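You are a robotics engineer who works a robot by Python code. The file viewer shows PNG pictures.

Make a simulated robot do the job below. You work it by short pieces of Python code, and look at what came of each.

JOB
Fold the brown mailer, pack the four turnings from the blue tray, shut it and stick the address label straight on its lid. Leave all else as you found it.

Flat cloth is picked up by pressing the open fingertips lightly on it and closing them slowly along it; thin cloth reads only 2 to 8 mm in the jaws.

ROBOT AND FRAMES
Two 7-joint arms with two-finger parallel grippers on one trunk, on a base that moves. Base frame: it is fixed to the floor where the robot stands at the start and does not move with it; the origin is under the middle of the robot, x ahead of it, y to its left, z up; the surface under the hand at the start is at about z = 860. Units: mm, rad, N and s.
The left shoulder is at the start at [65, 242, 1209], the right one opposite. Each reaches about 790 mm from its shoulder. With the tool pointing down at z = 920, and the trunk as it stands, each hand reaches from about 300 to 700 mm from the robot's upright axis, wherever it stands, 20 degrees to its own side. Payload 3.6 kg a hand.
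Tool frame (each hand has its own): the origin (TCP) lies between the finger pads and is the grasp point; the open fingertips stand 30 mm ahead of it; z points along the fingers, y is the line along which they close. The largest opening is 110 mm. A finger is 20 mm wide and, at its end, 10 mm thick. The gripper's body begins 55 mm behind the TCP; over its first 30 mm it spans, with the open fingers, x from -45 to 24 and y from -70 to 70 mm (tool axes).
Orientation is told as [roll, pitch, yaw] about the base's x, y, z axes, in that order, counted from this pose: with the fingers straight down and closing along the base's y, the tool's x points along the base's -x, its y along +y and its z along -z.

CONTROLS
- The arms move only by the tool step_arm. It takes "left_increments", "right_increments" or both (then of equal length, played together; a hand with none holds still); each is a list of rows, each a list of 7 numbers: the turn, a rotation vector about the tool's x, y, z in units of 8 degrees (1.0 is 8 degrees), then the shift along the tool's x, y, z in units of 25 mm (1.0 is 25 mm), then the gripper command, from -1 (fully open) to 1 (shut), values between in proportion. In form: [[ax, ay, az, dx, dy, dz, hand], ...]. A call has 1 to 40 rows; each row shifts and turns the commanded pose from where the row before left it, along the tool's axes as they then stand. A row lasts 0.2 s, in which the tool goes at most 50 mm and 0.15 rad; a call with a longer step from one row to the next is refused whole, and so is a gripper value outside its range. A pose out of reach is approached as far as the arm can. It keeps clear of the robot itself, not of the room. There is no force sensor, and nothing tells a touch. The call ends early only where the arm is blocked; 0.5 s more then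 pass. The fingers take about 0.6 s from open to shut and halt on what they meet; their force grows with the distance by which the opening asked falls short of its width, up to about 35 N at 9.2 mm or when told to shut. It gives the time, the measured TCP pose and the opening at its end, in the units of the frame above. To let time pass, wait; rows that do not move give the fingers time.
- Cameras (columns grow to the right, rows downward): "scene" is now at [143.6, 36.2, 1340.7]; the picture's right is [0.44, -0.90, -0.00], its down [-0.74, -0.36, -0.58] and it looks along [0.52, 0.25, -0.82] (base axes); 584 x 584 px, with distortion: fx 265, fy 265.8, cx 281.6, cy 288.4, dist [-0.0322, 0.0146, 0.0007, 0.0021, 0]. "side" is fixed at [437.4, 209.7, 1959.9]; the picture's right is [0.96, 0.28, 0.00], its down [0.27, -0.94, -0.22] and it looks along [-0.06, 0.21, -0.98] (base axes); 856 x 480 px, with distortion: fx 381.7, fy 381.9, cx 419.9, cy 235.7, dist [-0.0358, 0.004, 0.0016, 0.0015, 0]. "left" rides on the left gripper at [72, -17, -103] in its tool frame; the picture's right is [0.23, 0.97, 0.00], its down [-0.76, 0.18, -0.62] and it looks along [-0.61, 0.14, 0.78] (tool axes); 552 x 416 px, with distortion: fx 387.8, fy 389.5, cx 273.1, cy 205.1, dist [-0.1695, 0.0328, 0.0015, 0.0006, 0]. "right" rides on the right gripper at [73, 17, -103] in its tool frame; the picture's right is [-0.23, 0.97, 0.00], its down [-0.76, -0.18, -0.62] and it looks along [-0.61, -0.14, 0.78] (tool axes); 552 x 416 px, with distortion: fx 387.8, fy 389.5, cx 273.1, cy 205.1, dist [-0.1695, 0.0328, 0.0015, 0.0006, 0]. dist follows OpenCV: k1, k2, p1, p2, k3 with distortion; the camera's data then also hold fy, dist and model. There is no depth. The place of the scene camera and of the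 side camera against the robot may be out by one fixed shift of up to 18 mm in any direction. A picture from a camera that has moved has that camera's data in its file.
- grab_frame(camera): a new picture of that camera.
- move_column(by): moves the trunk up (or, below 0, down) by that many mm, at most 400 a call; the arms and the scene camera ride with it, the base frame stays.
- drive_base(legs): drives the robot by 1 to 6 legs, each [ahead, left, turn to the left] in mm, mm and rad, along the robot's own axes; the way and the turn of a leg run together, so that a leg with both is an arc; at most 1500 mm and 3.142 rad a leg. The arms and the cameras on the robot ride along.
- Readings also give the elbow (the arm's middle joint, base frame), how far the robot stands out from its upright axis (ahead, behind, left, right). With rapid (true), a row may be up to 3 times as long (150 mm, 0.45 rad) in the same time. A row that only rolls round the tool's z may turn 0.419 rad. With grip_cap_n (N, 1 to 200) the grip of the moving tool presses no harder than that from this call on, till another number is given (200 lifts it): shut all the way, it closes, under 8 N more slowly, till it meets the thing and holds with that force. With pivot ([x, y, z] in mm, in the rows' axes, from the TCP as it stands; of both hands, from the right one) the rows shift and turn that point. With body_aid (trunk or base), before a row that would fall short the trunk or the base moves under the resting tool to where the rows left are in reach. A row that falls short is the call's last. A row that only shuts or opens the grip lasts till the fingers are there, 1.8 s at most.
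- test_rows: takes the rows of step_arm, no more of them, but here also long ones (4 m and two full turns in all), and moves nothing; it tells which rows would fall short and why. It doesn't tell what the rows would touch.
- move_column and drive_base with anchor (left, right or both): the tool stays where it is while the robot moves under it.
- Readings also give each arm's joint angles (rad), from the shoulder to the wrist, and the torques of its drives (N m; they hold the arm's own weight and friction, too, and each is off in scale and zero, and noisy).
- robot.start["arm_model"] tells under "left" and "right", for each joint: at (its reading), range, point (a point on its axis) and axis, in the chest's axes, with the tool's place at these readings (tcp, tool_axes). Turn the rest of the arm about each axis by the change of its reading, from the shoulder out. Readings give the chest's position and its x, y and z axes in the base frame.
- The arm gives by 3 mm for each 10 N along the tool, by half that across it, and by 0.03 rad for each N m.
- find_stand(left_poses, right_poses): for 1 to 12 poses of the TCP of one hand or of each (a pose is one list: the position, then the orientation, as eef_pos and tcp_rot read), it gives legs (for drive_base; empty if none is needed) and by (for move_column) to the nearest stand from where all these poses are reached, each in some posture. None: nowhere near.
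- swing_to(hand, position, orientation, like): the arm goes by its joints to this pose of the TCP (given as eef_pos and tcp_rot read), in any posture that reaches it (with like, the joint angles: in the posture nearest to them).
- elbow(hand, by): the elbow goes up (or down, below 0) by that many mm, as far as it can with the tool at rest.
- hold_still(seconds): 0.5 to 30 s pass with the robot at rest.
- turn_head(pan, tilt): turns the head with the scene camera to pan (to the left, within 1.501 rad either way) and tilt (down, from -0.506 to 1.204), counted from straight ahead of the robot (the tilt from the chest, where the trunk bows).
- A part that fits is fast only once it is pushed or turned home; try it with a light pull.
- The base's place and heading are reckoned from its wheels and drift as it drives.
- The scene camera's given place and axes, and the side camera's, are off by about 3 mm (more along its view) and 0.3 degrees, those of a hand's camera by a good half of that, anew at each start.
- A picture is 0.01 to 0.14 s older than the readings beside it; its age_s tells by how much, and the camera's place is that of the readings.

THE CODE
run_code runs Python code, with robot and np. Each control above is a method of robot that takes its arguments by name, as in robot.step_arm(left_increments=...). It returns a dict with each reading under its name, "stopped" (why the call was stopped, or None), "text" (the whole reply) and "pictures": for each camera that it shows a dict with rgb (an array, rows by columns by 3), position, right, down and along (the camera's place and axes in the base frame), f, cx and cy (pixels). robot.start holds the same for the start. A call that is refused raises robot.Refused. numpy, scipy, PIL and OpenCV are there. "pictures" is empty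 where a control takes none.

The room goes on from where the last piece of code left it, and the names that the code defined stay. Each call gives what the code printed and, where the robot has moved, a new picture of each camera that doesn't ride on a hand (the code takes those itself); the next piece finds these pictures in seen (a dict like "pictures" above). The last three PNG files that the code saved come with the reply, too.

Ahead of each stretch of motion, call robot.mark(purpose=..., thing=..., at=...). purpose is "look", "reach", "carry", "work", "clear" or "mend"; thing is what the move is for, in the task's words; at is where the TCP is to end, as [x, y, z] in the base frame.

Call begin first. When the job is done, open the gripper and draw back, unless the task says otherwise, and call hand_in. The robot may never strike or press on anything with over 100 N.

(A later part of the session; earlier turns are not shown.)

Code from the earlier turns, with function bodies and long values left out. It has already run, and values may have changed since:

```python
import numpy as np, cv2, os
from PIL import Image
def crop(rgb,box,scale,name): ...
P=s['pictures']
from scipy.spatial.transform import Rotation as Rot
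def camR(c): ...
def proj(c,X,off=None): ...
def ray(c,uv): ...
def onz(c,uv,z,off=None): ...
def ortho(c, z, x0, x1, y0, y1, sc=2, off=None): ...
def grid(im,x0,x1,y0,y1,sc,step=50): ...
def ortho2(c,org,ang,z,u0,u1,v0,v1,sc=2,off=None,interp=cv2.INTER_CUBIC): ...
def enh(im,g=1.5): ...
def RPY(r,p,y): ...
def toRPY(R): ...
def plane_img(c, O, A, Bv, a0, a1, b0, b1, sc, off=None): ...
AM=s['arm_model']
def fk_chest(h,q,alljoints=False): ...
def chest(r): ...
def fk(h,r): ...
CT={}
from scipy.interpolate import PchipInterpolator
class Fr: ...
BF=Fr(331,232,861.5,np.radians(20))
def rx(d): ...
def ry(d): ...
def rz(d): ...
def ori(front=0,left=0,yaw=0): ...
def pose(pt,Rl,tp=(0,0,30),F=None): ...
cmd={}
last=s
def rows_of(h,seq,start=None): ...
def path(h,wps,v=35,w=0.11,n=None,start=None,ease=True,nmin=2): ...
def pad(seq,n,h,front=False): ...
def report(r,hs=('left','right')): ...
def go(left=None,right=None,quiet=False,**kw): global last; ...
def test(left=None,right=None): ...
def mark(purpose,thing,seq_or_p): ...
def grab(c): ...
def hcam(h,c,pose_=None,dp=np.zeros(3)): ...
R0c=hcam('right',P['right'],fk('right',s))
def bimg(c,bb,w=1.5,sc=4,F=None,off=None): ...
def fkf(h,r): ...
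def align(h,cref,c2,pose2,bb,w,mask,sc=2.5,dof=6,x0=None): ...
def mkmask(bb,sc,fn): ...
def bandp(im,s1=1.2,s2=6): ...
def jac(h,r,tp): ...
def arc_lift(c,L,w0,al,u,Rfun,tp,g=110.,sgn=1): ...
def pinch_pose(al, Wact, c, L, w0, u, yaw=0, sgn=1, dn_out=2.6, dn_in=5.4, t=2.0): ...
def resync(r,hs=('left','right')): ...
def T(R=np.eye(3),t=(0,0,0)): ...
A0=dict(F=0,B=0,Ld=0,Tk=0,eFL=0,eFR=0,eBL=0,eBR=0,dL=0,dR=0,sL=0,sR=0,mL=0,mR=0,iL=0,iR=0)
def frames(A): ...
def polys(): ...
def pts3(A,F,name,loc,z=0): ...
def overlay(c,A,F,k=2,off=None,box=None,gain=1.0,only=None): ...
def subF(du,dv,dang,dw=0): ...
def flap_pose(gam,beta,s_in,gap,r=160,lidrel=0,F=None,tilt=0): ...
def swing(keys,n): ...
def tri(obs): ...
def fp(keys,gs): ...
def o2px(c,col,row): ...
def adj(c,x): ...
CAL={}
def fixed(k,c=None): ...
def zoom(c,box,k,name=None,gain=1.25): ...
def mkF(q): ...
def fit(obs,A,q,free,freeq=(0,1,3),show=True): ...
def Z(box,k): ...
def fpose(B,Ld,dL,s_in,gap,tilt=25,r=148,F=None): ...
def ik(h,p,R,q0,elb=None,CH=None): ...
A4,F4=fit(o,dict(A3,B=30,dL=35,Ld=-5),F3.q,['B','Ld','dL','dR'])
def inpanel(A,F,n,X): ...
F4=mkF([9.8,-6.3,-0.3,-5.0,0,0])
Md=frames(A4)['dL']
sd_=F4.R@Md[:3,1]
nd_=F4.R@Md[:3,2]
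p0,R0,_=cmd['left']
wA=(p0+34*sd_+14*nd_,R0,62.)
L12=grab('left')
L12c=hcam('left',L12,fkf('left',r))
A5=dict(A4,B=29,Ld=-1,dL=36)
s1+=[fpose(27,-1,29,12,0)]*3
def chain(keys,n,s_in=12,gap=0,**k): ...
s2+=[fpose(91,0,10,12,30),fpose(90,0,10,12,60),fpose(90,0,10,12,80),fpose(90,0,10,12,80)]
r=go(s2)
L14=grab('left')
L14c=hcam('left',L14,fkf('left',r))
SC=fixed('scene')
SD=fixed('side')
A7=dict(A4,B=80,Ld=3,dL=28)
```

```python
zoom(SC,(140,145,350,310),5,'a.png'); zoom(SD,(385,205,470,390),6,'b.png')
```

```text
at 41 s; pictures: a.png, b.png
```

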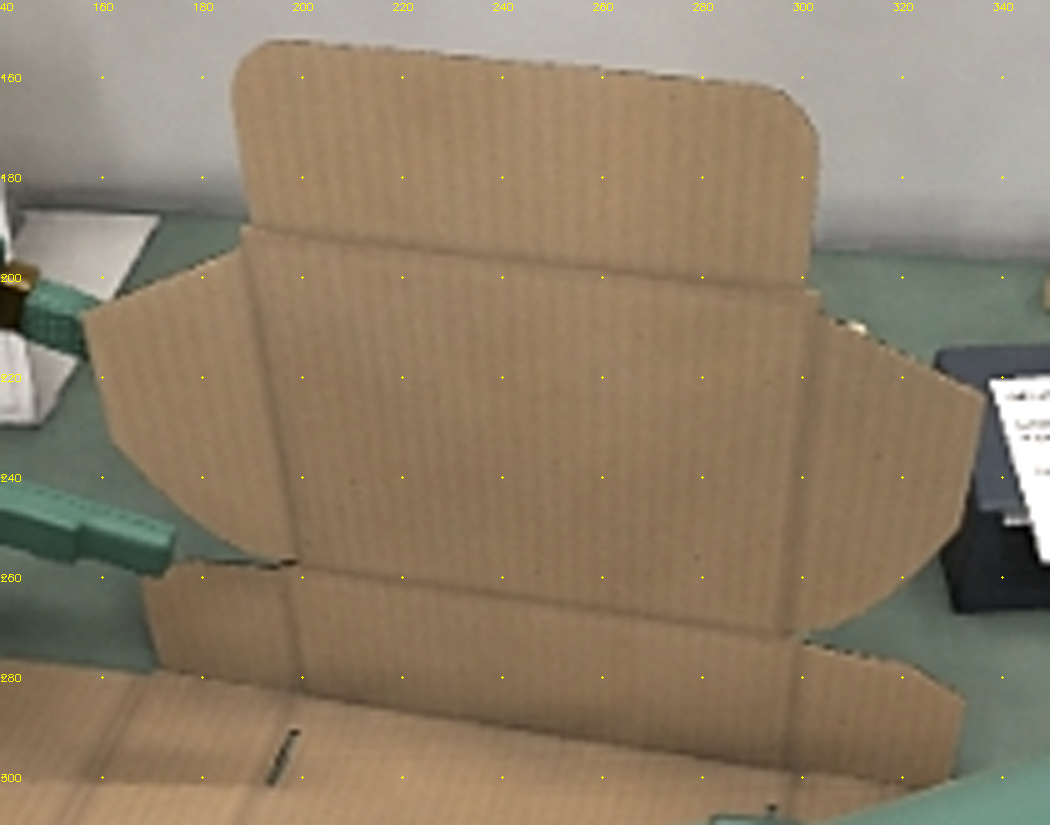

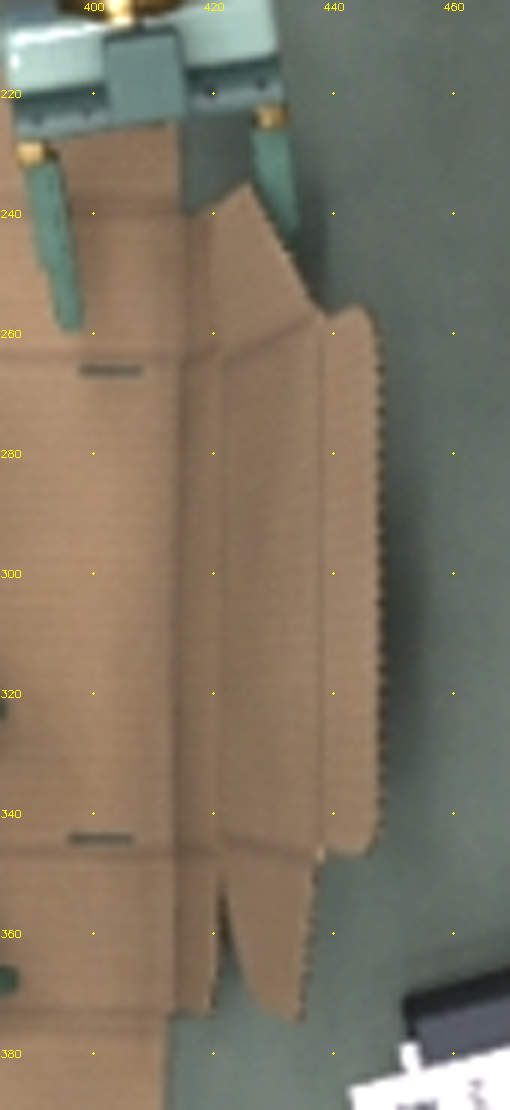

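```python
a=Z((140,145),5); b=Z((385,205),6)
o=[(SC,'eBR',(53.5,-68.5),a(966,702)),(SC,'dR',(114.5,-60.8),a(984,398)),(SC,'dL',(114.5,60.8),a(84,313)),(SC,'dL',(63,60.8),a(112,441)),(SC,'Ld',(142.5,105),a(242,225)),(SC,'Ld',(142.5,-105),a(820,291)),(SC,'Ld',(0,105),a(299,565)),(SC,'base',(54,108.5),a(295,731)),
(SD,'eBR',(53.5,-68.5),b(211,1016)),(SD,'dR',(114.5,-60.8),b(301,1021)),(SD,'dL',(114.5,60.8),b(247,183)),(SD,'Ld',(142.5,-105),b(322,861)),(SD,'base',(39,108.5),b(111,371)),(SD,'base',(39,-108.5),b(101,839))]
A7,F7=fit(o,A7,F4.q,['B','Ld','dL'])
p,R=fkf('left',last)
for x in (10,-10): print(inpanel(A7,F7,'dL',p+R@[x,40.2,30]))
```

```text
{'B': 71.7, 'Ld': 2.4, 'dL': 24.6} frame [ 7.6 -5.4 -0.3 -5.1  0.   0. ] res [0.8 0.5 0.4 0.4 0.8 0.9 0.4 0.2 0.7 0.4 0.4 0.8 0.2 0.4]
[72.44 21.58 -6.37]
[90.23 15.43  0.39]
at 41 s; pictures: none, as the robot has not moved
```

```python
F4=mkF([8.5,-5.8,-0.3,-5.1,0,0]); F3=F4
s2=path('left',[fpose(78,0,18,13,95),fpose(66,0,25,14,110)],v=14,w=.09)
mark('work','brown mailer (back wall)',s2)
r=go(s2)
L15=grab('left'); L15c=hcam('left',L15,fkf('left',r)); SC=fixed('scene'); SD=fixed('side')
A8=dict(A4,B=55,Ld=-1,dL=24)
Image.fromarray(np.hstack([overlay(SC,A8,F4,k=2.5,box=(80,140,380,410)),overlay(L15c,A8,F4,k=675/416)])).save('a.png')
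Image.fromarray(overlay(SD,A8,F4,k=4,box=(340,200,530,410))).save('b.png')
```

```text
t 43.5 rows 8
left cmd tip [146.2 100.1 138.3] | eef-cmd [ 0.3 -1.  -1.4] fk-cmd [-0.1 -0.9 -0.1] rot [-0.  -0.4  0.3] open 108.7 q [-0.099, 1.108, 0.354, 1.789, 2.452, -1.487, -0.234] elbow [-151.  364.  217.]
at 43 s; pictures: scene, side, a.png, b.png
```

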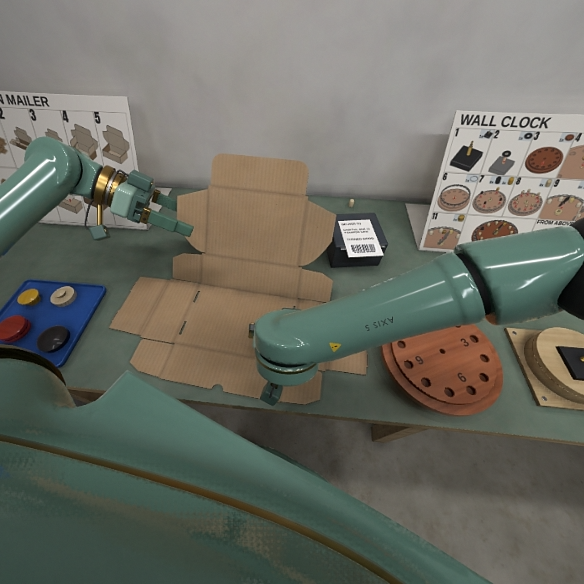

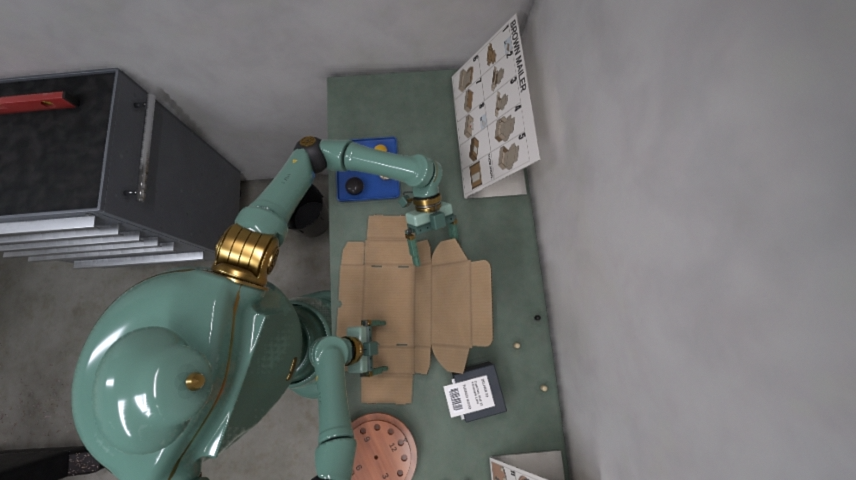

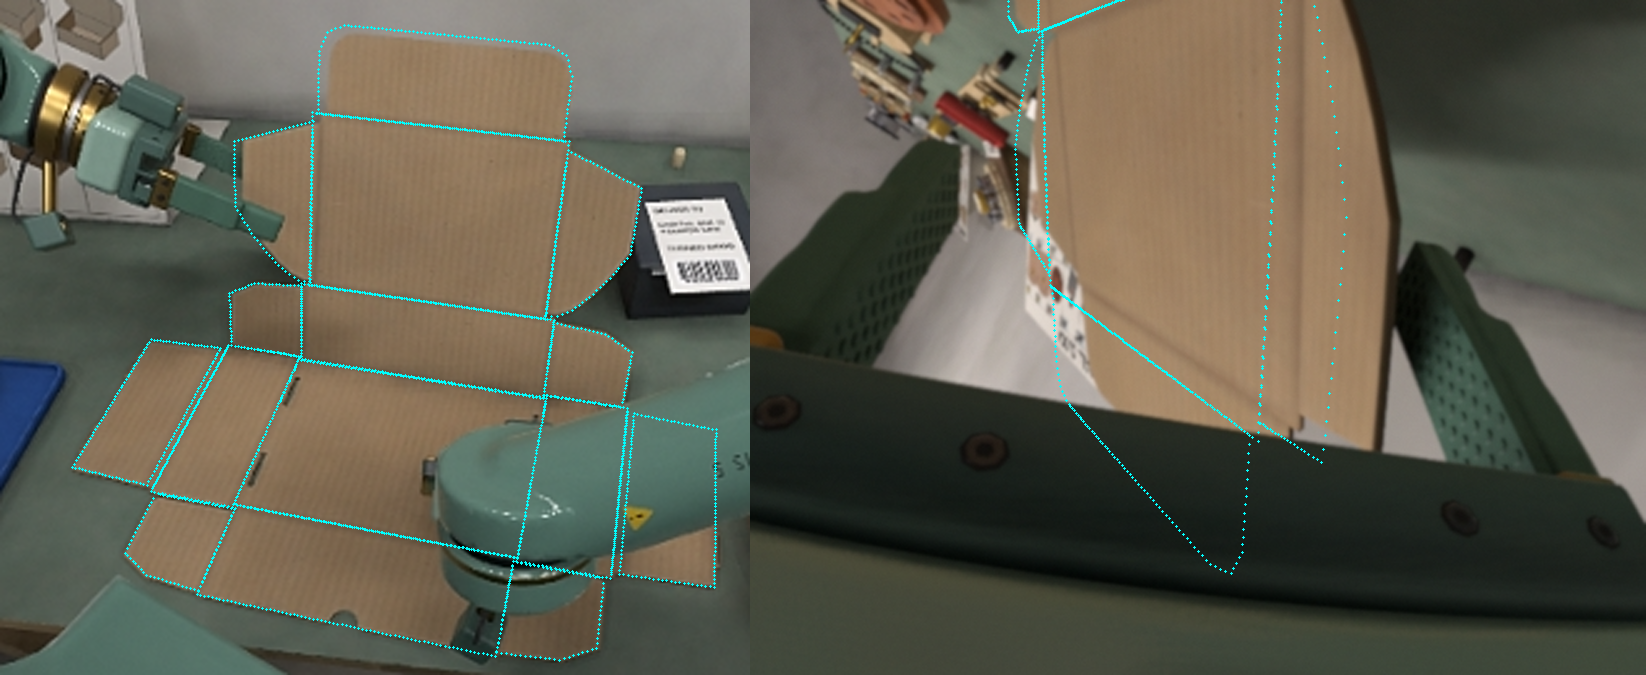

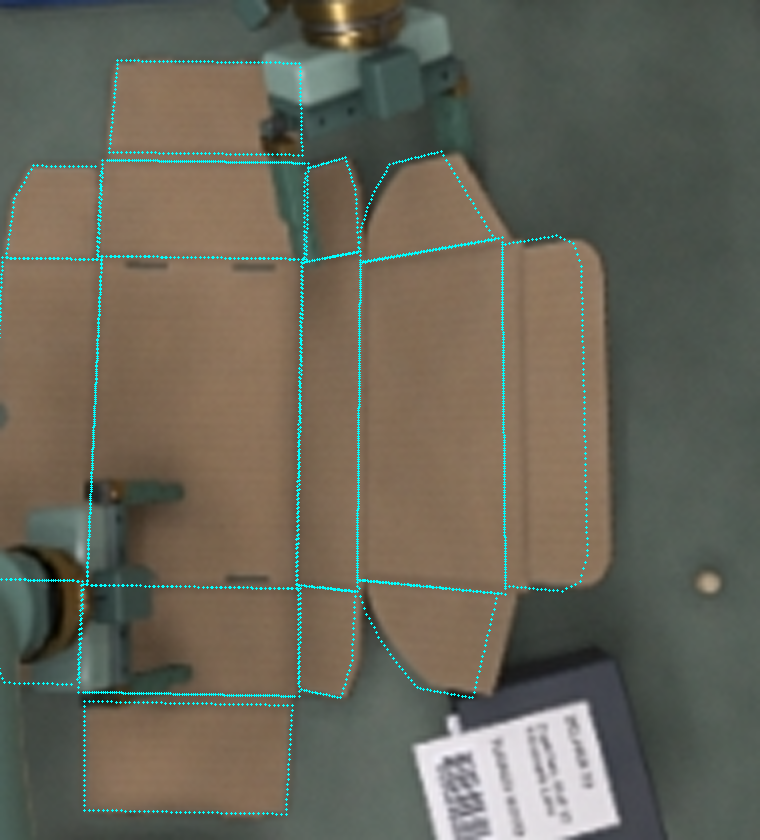

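```python
b=Z((340,200),4); c=lambda x,y:((x-750)*416/675-.5,y*416/675-.5); a=Z((80,140),2.5)
o=[(SD,'dR',(114.5,-60.8),b(494,695)),(SD,'dL',(114.5,60.8),b(459,153)),(SD,'Ld',(142.5,-105),b(525,591)),(SD,'eBR',(53.5,-68.5),b(346,698)),(SD,'base',(39,108.5),b(253,267)),(SD,'base',(39,-108.5),b(247,579)),
(L15c,'dL',(63,60.8),c(1385,220)),(L15c,'dL',(114.5,60.8),c(1372,450)),(L15c,'Ld',(136,105),c(1302,416)),(SC,'dL',(114.5,60.8),a(243,140)),(SC,'dR',(114.5,-60.8),a(640,189))]
A8,F8=fit(o,A8,F4.q,['B','Ld','dL'])
p,R=fkf('left',last)
for x in (10,-10): print(inpanel(A8,F8,'dL',p+R@[x,54.5,30]))
zoom(L15c,(330,100,480,300),5,'a.png',gain=1.6)
```

```text
{'B': 50.2, 'Ld': -0.9, 'dL': 24.1} frame [ 7.9 -5.9 -0.3 -4.8  0.   0. ] res [0.4 0.1 0.5 0.4 0.3 0.4 0.2 0.6 3.9 0.3 0.5]
[ 73.85  34.43 -18.43]
[ 92.21  28.18 -13.54]
at 43 s; pictures: a.png
```

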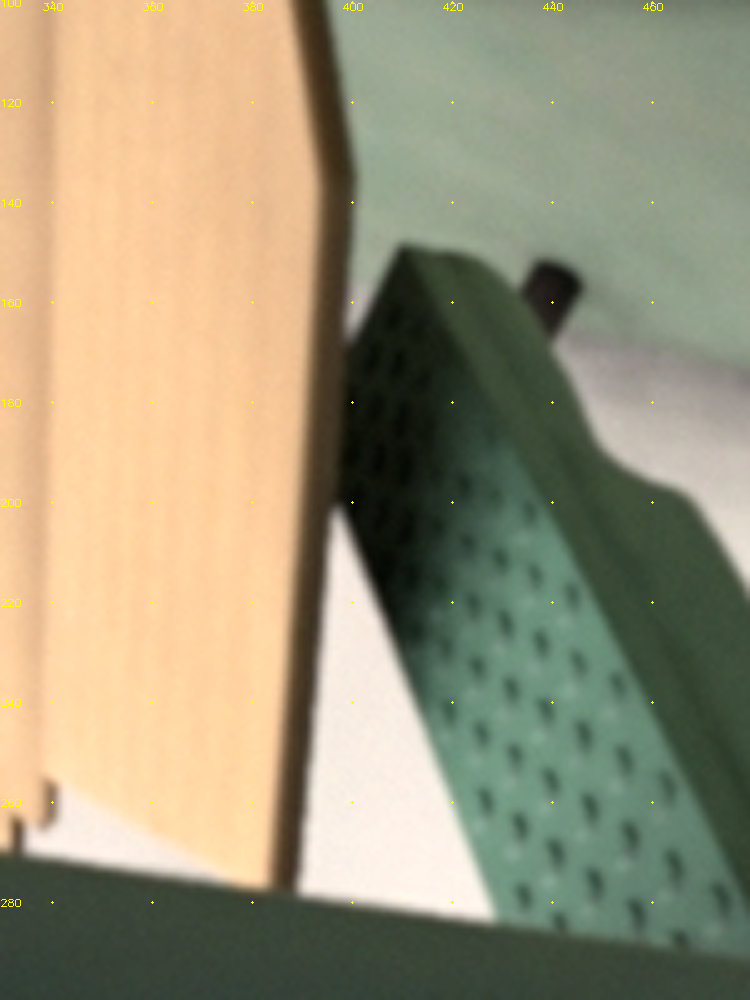

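```python
SC0=fixed('scene',P['scene']); SD0=fixed('side',P['side'])
bb=(-180,120,250,550)
a=grid(bimg(SC,bb,w=20,sc=2.2),*bb,2.2,step=20); b=grid(bimg(SD,bb,w=20,sc=2.2),*bb,2.2,step=20)
bb=(-180,120,-520,-220)
c=grid(bimg(SC0,bb,w=20,sc=2.2),*bb,2.2,step=20); d=grid(bimg(R0c,bb,w=20,sc=2.2),*bb,2.2,step=20)
Image.fromarray(np.vstack([np.hstack([a,b]),np.hstack([c,d])])).save('a.png')
```

```text
at 43 s; pictures: a.png
```

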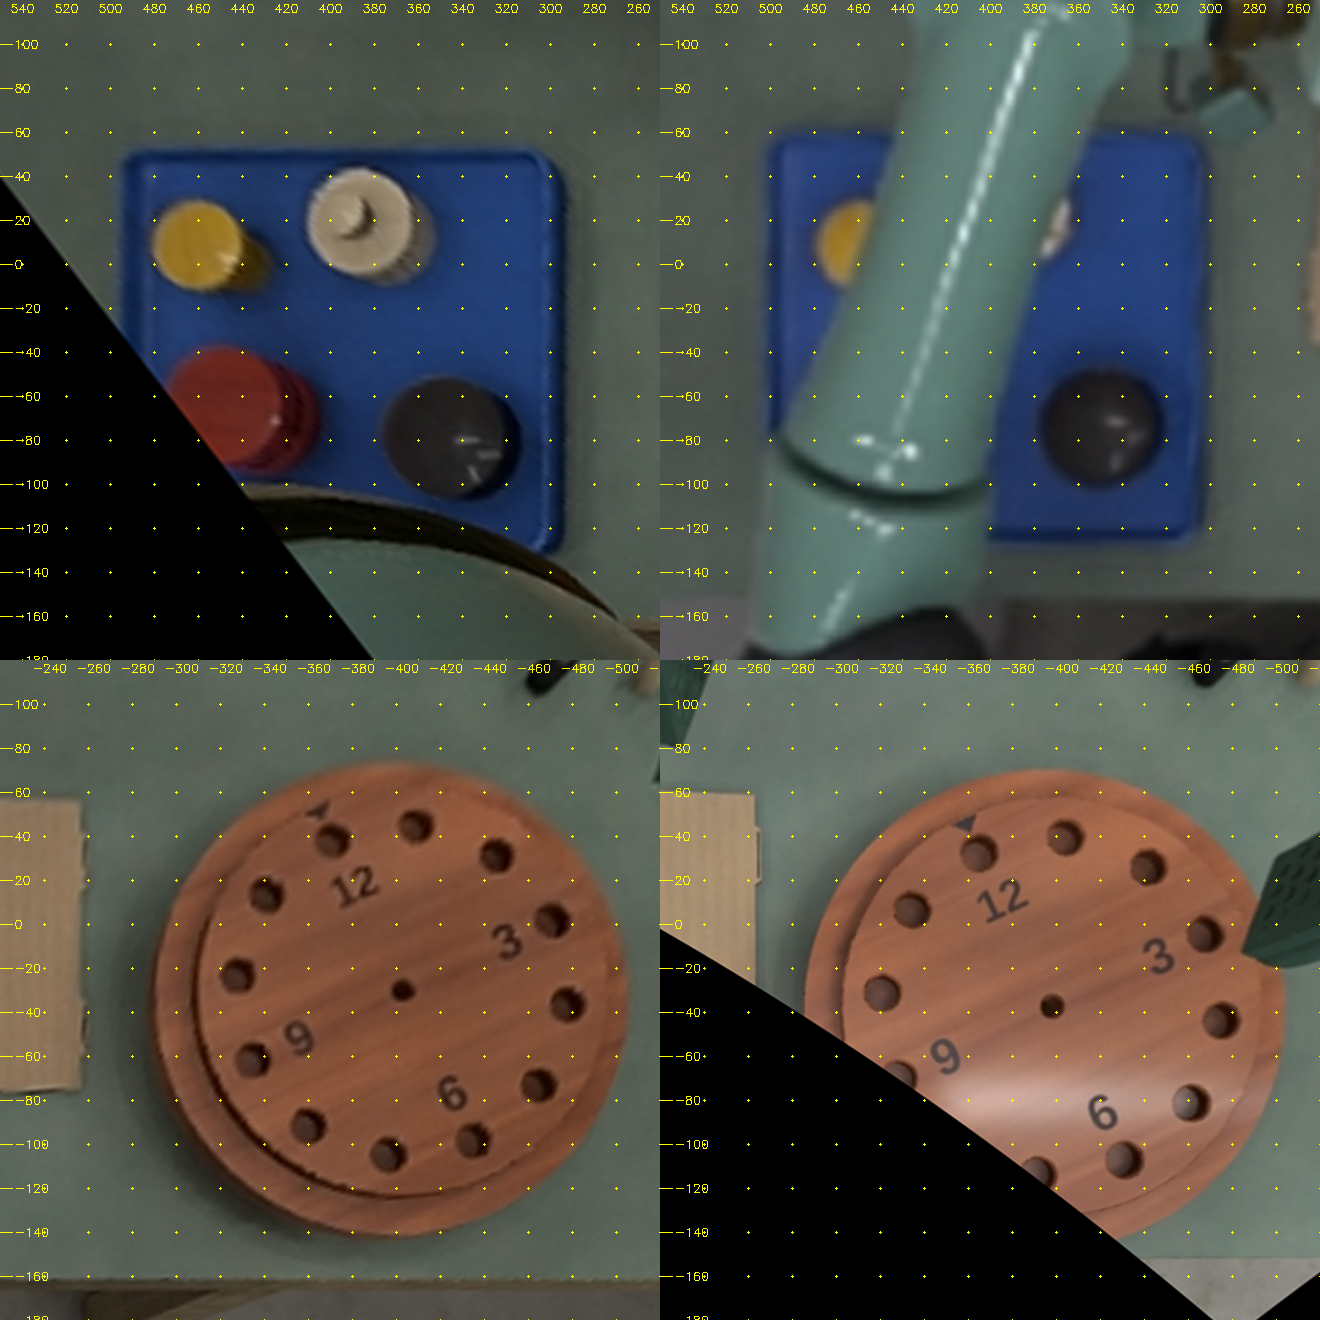

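```python
def boxpts(lo,hi,st=7):
    ax=[np.linspace(a,b,max(2,int((b-a)/st)+1)) for a,b in zip(lo,hi)]
    G=np.stack(np.meshgrid(*ax,indexing='ij'),-1).reshape(-1,3)
    return G[(np.isclose(G,lo)|np.isclose(G,hi)).any(1)]
def cylpts(r,z0,z1): return np.array([(r*np.cos(a),r*np.sin(a),z) for a in np.arange(0,6.28,.2) for z in np.arange(z0,z1+1,8)])
def handpts(h,g):
    o={}
    for nm,sg in (('f+',1),('f-',-1)):
        q=np.vstack([boxpts((-10,g/2,2),(10,g/2+10,30),5),boxpts((-10,g/2,-55),(10,g/2+15,2),5)]); q[:,1]*=sg; o[nm]=q
    w=max(53,g/2+15)
    o['body']=np.vstack([boxpts((-26,-53,-105),(24,53,-55)),boxpts((-12,-w,-72),(12,w,-55)),boxpts((-45,-18,-100),(-26,18,-55))])
    o['wrist']=np.vstack([cylpts(38,-150,-105),cylpts(47,-232,-150)])
    cp,Rc=CT[h][0],CT[h][1]
    o['cam']=np.vstack([cp+boxpts((-17,-17,-34),(17,17,1))@Rc,[cp-25*Rc[2]+t*(np.array([30,0,-135])-cp+25*Rc[2]) for t in np.linspace(0,1,8)]])
    return o
def sd_box(X,c,half,yaw=0):
    d=np.abs((X-c)@rz(yaw))-half; return np.linalg.norm(np.maximum(d,0),axis=1)+np.minimum(d.max(1),0)
def sd_cyl(X,u,v,r,hh):
    d=np.c_[np.hypot(X[:,0]-u,X[:,1]-v)-r,X[:,2]-hh]; return np.linalg.norm(np.maximum(d,0),axis=1)+np.minimum(d.max(1),0)
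ENV={'table':lambda X:sd_box(X,np.array([148,-100,-25]),np.array([305,850,25])),
'clock':lambda X:np.minimum(sd_cyl(X,-39,-394,109,21),sd_cyl(X,-39,-394,96,29)),
'tray':lambda X:sd_box(X,np.array([-34,403,0]),np.array([93,100,14])),
'items':lambda X:np.min([sd_cyl(X,*a) for a in ((8,461,21,26),(18,385,25,32),(-65,447,28,28),(-75,349,29,26))],0),
'disp':lambda X:sd_box(X,np.array([231,-251,0]),np.array([55,62,75]),10.5),
'label':lambda X:sd_box(X,np.array([202,-252.5,73]),np.array([57,39,2]),10),
'card':lambda X:sd_box((X-np.array([330,520,123]))@ry(31),np.zeros(3),np.array([4,223,150]))}
def sd_poly(X,M,pl):
    Y=(X-M[:3,3])@M[:3,:3]; p=pl[:,:2]; e=np.roll(p,-1,0)-p; d=Y[:,None,:2]-p[None]
    t=np.clip((d*e).sum(2)/(e*e).sum(1),0,1); de=np.linalg.norm(d-t[...,None]*e,axis=2).min(1)
    cr=e[None,:,0]*d[...,1]-e[None,:,1]*d[...,0]; ins=(cr>=0).all(1)|(cr<=0).all(1)
    return np.hypot(np.where(ins,0,de),Y[:,2])-1
from scipy.spatial import cKDTree
def clear(h,seq,As,F,other=None,lim=12,skip=(),env=True):
    "smallest clearances along a path; As: one state or one per row; other: (hand, pose or seq)"
    res={}; PL=polys()
    for i,(p,R,g) in enumerate(seq):
        A_=As[i] if isinstance(As,list) else As; Fi=F[i] if isinstance(F,list) else F; fr=frames(A_) if A_ else {}
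        if other:
            o=other[1][min(i,len(other[1])-1)] if isinstance(other[1],list) and isinstance(other[1][0],tuple) else other[1]
            tree=cKDTree(o[0]+np.vstack(list(handpts(other[0],o[2]).values()))@o[1].T)
        for nm,q in handpts(h,g).items():
            X=p+q@R.T; Xb=BF.l(X); Xf=Fi.l(X); ds={}
            if env: ds.update({k:f(Xb).min() for k,f in ENV.items()})
            ds.update({k:sd_poly(Xf,fr[k],PL[k]).min() for k in fr})
            if other: ds['other']=tree.query(X)[0].min()
            for k,d in ds.items():
                if d<lim and (nm,k) not in skip and k not in skip and d<res.get((nm,k),(99,))[0]: res[nm,k]=(round(float(d),1),i)
    print(h,'clear:',{a+'/'+b:v for (a,b),v in sorted(res.items(),key=lambda t:t[1])})
def grip(A,F,panel,tip,d,gap,ysgn,dz=0):
    "tip (x,y) in the panel's axes; d: direction from the tip to the wrist in the panel's plane (or 3-vector); ysgn: tool y = ysgn*inner normal"
    M=frames(A)[panel]; d=np.r_[d,0][:3].astype(float); d/=np.linalg.norm(d)
    z=-M[:3,:3]@d; y=ysgn*M[:3,2]; y=y-z*(y@z); y/=np.linalg.norm(y)
    return (*pose(M[:3,:3]@np.r_[tip,dz]+M[:3,3],np.c_[np.cross(y,z),y,z],F=F),float(gap))
def states(A,keys,vals,n,wts=None):
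    K=np.array(vals,float); t=np.r_[0,np.cumsum(np.abs(np.diff(K,axis=0))@(wts or np.ones(K.shape[1])))]
    xx=np.linspace(0,1,400); vel=np.minimum(1,np.minimum(xx,1-xx)/(1.5/n)+.25); c=np.r_[0,np.cumsum(vel[1:])]
    tt=np.interp(np.arange(1,n+1)/n,xx,c/c[-1])*t[-1]; I=PchipInterpolator(t,K)
    return [dict(A,**dict(zip(keys,map(float,I(x))))) for x in tt]
def steps(h,seq):
    r=np.array(rows_of(h,seq)); return round(np.linalg.norm(r[:,:3],axis=1).max()*np.radians(8),3),round(np.linalg.norm(r[:,3:6],axis=1).max()*25,1)
FB=mkF([8.2,-5.9,-0.3,-5.0,0,0]); AB=dict(A0,B=50.2,Ld=-1,dL=24)
for tl,tip in ((35,(34,40)),(45,(32,40))):
    dv=(np.sin(np.radians(tl)),np.cos(np.radians(tl)))
    eg=lambda A,gap,back=0:grip(A,FB,'eBL',np.array(tip)+back*np.array(dv),dv,gap,-1)
    p0,R0,_=cmd['left']
    s1=path('left',[(p0-62*R0[:,2],R0,100.),eg(AB,40,85),eg(AB,20,50),eg(AB,20)],w=.12)
    As=states(AB,['eBL'],[[0],[140],[62]],30)
    s2=[eg(a,0) for a in As]
    print(tl,len(s1),steps('left',s1+s2)); clear('left',s1,AB,FB,('right',cmd['right'])); clear('left',s2,As,FB,('right',cmd['right']),skip=[('f+','eBL'),('f-','eBL')])
    test(s1+s2)
```

```text
35 12 (np.float64(0.274), np.float64(32.8))
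left clear: {'f+/dL': (5.6, 0), 'f+/table': (7.7, 11), 'f+/eBL': (9.0, 11), 'f-/eBL': (9.0, 11)}
left clear: {}
left hand would fall short: row 6, 7, 8, 9, 10, 11 (row 6: joint 5 at its end (1 is at the shoulder); short by 16.0 mm and 0.07 rad; another posture of the arm reaches the last pose; with body_aid the robot looks for a place from which the rows are in reach)
45 13 (np.float64(0.274), np.float64(32.1))
left clear: {'f+/dL': (6.1, 0), 'f+/table': (7.1, 12), 'f+/eBL': (9.0, 12), 'f-/eBL': (9.0, 12)}
left clear: {'body/Ld': (11.6, 18)}
left hand would fall short: row 7, 8, 9, 10, 11, 12 (row 7: joint 5 at its end (1 is at the shoulder); short by 21.0 mm and 0.105 rad; another posture of the arm reaches the last pose; with body_aid the robot looks for a place from which the rows are in reach)
at 43 s; pictures: scene, side
```

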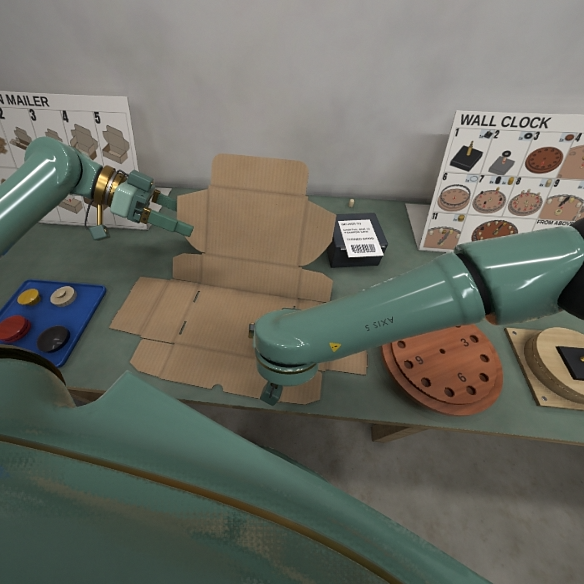

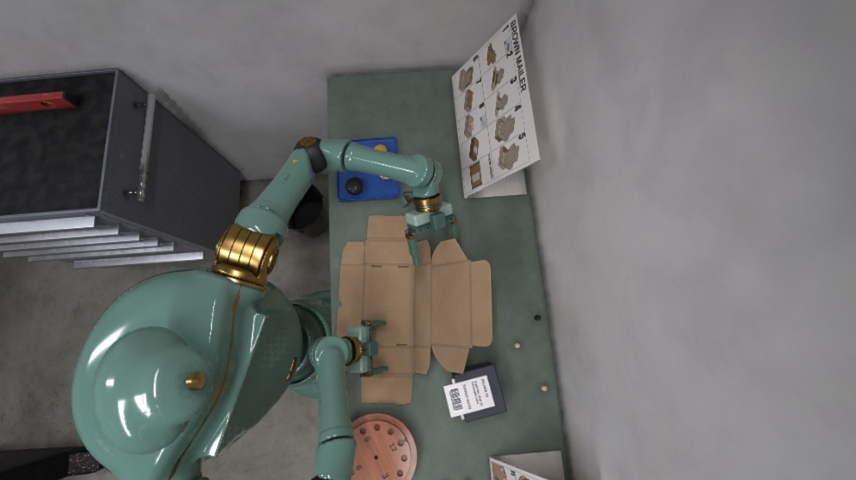

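```python
p0,R0,_=cmd['left']
RF=Fr(0,0,861.5,0)
park=(*pose((390,340,130),ori(front=15,left=20),F=RF),0.)
sl=path('left',[(p0-70*R0[:,2],R0,100.),(p0-70*R0[:,2]+BF.R@np.array([-70,10,5]),Rot.from_matrix([R0,R0,park[1]]).mean().as_matrix(),70.),park],w=.125)
RH=ori(front=12)
pr,Rr,_=cmd['right']
sr=path('right',[(pr+np.array([0,0,22]),Rr,110.),(*pose((35,-135,25),RH,(10,0,30),F=FB),110.)],v=25)
clear('left',sl,AB,FB,('right',sr)); clear('right',sr,AB,FB); print(steps('left',sl),len(sl))
# pusher pose as it will be seen from the new stand (robot axes), tested from here
for x,fr_ in ((350,35),(350,45)):
    print(robot.find_stand(left_poses=[[*pose((x,0,-18),ori(front=fr_,left=15),F=RF)[0],*toRPY(ori(front=fr_,left=15))]])['text'])
test(sl,sr)
```

```text
left clear: {'f+/dL': (10.8, 0)}
right clear: {'f+/base': (8.1, 0), 'f-/sR': (8.1, 0), 'f+/table': (9.8, 0), 'f-/table': (9.8, 0)}
(np.float64(0.11), np.float64(34.3)) 11
legs: []
by: 200.0
legs: []
by: 100.0
every row is in reach
at 43 s; pictures: scene, side
```

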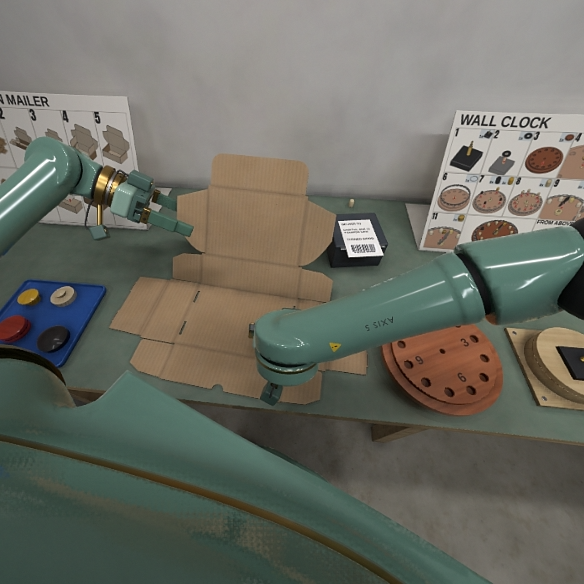

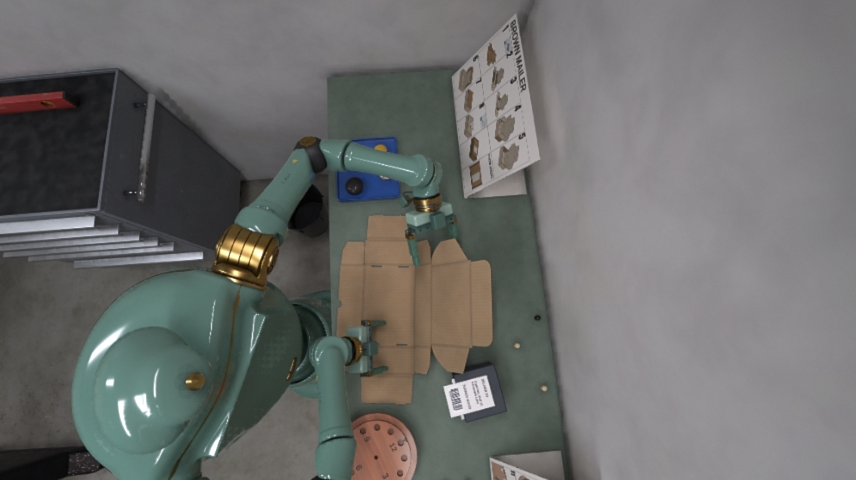

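```python
def tq(h,poses):
    out=robot.test_rows(**{h+'_increments':rows_of(h,poses)}); return out['text']
for x,y,fr_,lf,yw in ((350,0,35,15,0),(380,0,35,15,0),(410,0,35,15,0),(350,60,35,15,0),(350,0,35,15,-90),(350,0,25,15,-90),(350,60,35,15,-90),(380,0,35,15,-90),(350,0,35,25,-45)):
    R=ori(front=fr_,left=lf)@rz(-yw)
    tgt=(*pose((x,y,-18),R,F=RF),0.)
    up=(tgt[0]+np.array([30,30,120]),R,0.)
    print((x,y,fr_,lf,yw),tq('left',path('left',[park,up,tgt],n=14))[:170])
```

```text
(350, 0, 35, 15, 0) left hand would fall short: row 8, 9, 10, 11, 12, 13, 14 (row 8: joint 4 at its end (1 is at the shoulder); short by 13.0 mm and 0.017 rad; the last pose is in reach with
(380, 0, 35, 15, 0) left hand would fall short: row 10, 11, 12, 13, 14 (row 10: the arm would meet the other arm; short by 59.0 mm and 0.07 rad; the last pose is in reach with the trunk move
(410, 0, 35, 15, 0) left hand would fall short: row 10, 11, 12, 13, 14 (row 10: the arm would meet the other arm; short by 59.0 mm and 0.07 rad; the last pose is in reach with the trunk move
(350, 60, 35, 15, 0) left hand would fall short: row 9, 10, 11, 12, 13, 14 (row 9: joint 4 at its end (1 is at the shoulder); short by 57.0 mm and 0.07 rad; the last pose is in reach with the
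(350, 0, 35, 15, -90) left hand would fall short: row 8, 9, 10, 11, 12, 13, 14 (row 8: joint 4 at its end (1 is at the shoulder); short by 33.0 mm and 0.157 rad; the last pose is in reach with
(350, 0, 25, 15, -90) left hand would fall short: row 9, 10, 11, 12, 13, 14 (row 9: the arm would meet the other arm; short by 4.0 mm and 0.017 rad; the last pose is in reach with the trunk mo
(350, 60, 35, 15, -90) left hand would fall short: row 8, 9, 10, 11, 12, 13, 14 (row 8: joint 4 at its end (1 is at the shoulder); short by 17.0 mm and 0.105 rad; the last pose is in reach with
(380, 0, 35, 15, -90) left hand would fall short: row 10, 11, 12, 13, 14 (row 10: the arm would meet the other arm; short by 31.0 mm and 0.157 rad; the last pose is in reach with the trunk mov
(350, 0, 35, 25, -45) left hand would fall short: row 9, 10, 11, 12, 13, 14 (row 9: joint 4 at its end (1 is at the shoulder); short by 72.0 mm and 0.175 rad; the last pose is in reach with th
at 43 s; pictures: scene, side
```

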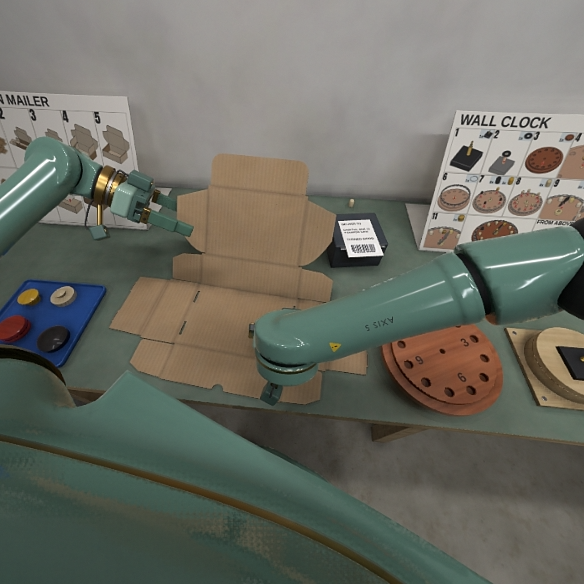

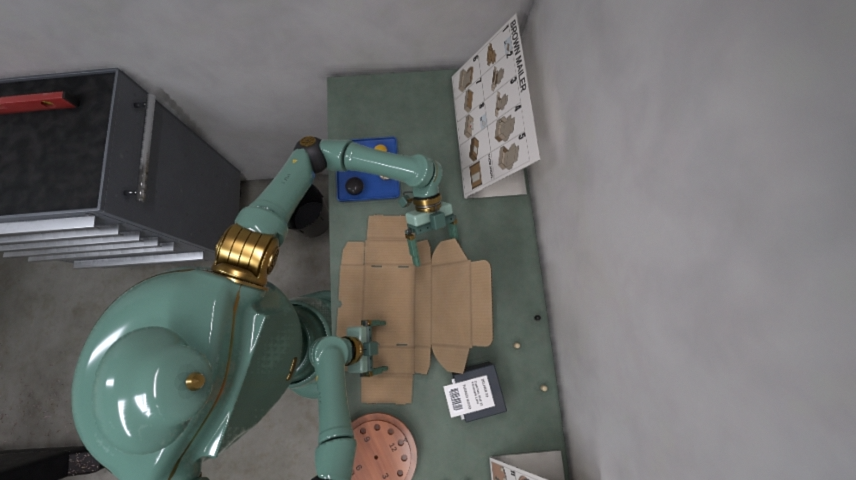

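```python
for j4 in (2.513,2.4,0.3,0.6):
    q=np.array(AM['left']['at']); q[3]=j4; p,R,J=fk_chest('left',q,True); print(j4,np.linalg.norm(J[5][0]-J[1][0]))
mark('clear','brown mailer',sl)
r=go(sl,sr)
tgt=BF.w((-522,12,0))[:2]-np.array(r['robot x, y, heading'][:2]); th=BF.ang
Mx=np.array([[np.sin(th),-(1-np.cos(th))],[1-np.cos(th),np.sin(th)]])/th
leg=np.linalg.solve(Mx,tgt); print(leg)
mark('reach','brown mailer (front wall)',cmd['right'][0])
r=robot.drive_base(legs=[[float(leg[0]),float(leg[1]),float(th)]],anchor='right'); last=r
print(r['text'])
```

```text
2.513 241.9976946498825
2.4 272.6659828944207
0.3 602.1054828636228
0.6 590.5805936822757
t 46.2 rows 11
left cmd tip [ 92.4  81.3 130. ] | eef-cmd [ 1.9  0.1 -2.5] fk-cmd [ 1.9 -0.7 -2.2] rot [ 0.  -0.1  0.3] open 23.3 q [-0.675, 1.524, 0.752, 2.208, 2.049, -1.351, 0.906] elbow [-124.  389.  336.]
right cmd tip [  41.  -144.3   26.8] | eef-cmd [ 0.3 -1.9  0.3] fk-cmd [ 1.2 -1.9 -0.6] rot [ 0.2  0.2 -0. ] open 110.0 q [1.733, -0.136, -1.948, 1.539, -2.131, 1.372, -2.044] elbow [-101. -394.  348.]
[-151.29   93.67]
time_s: 50.4
left_eef_pos: [81.5, 527.2, 1016.8]
left_tcp_rot: [-0.348, -0.263, 0.34]
left_gripper_width: 0.2
left_joint angles: [-0.672, 1.524, 0.756, 2.206, 2.058, -1.36, 0.909]
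left_joint torques: [6.45, 8.03, 6.23, 0.46, 0.09, 0.31, 0.07]
left_elbow: [-271.2, 617.9, 1196.8]
right_eef_pos: [414.1, 103.8, 916.3]
right_tcp_rot: [-0.005, -0.204, 0.254]
right_gripper_width: 110.0
right_joint angles: [1.775, 0.478, -2.03, 1.525, -2.037, 1.262, -2.302]
right_joint torques: [14.49, 1.16, 4.72, -1.22, 0.06, -0.12, -0.06]
right_elbow: [289.8, -156.8, 1217.1]
trunk travel left (down, up): [-324.0, 439.0]
robot x, y, heading: [-166.3, 72.2, 0.334]
stands out: [592.0, 320.0, 621.0, 439.0]
chest position: [-122.1, 82.7, 1210.2]
chest axes: [[0.9358, 0.3286, -0.1275], [-0.3313, 0.9435, -0.0002], [0.1203, 0.0424, 0.9918]]
head pan, tilt: [0.45, 0.955]
at 50 s; pictures: scene, side
```

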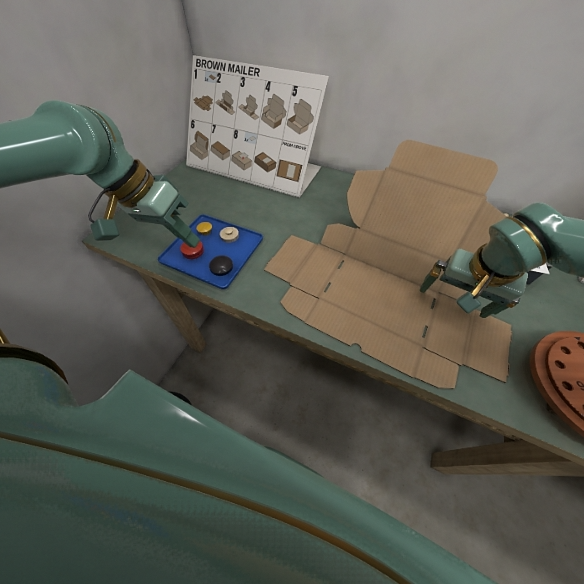

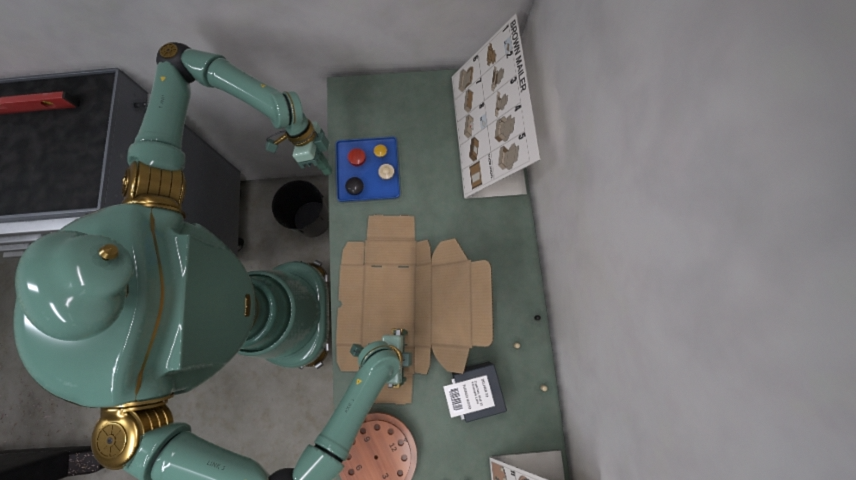

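```python
CHL=[np.array(last['chest position'])]
CH0=(CHL[0],chest(last)[1])
resync(last); cmd['left'][2]=0.
sc_raw=grab('scene'); sd_raw=grab('side'); print(sd_raw['position'],sc_raw['position'])
def fixed(k,c=None):
    c=c or grab(k); x=CAL[k].copy()
    if k=='scene':
        x[:3]=rz(np.degrees(last['robot x, y, heading'][2]))@x[:3]; return adj(c,x)
    d=adj(c,x); d['position']=ODO[:3,:3]@d['position']+ODO[:3,3]; d['right'],d['down'],d['along']=camR(d)@ODO[:3,:3].T; return d
ODO=np.eye(4)
SC=fixed('scene',sc_raw); SD=fixed('side',sd_raw); R5=grab('right'); R5c=hcam('right',R5)
zoom(SC,(255,130,520,400),4,'a.png'); Image.fromarray(overlay(R5c,AB,FB)).save('b.png')
Image.fromarray(overlay(SD,AB,FB,k=4,box=(325,200,530,410))).save('c.png')
```

```text
[ 437.4  209.7 1959.9] [ -41.8  149.8 1339.3]
at 50 s; pictures: a.png, b.png, c.png
```

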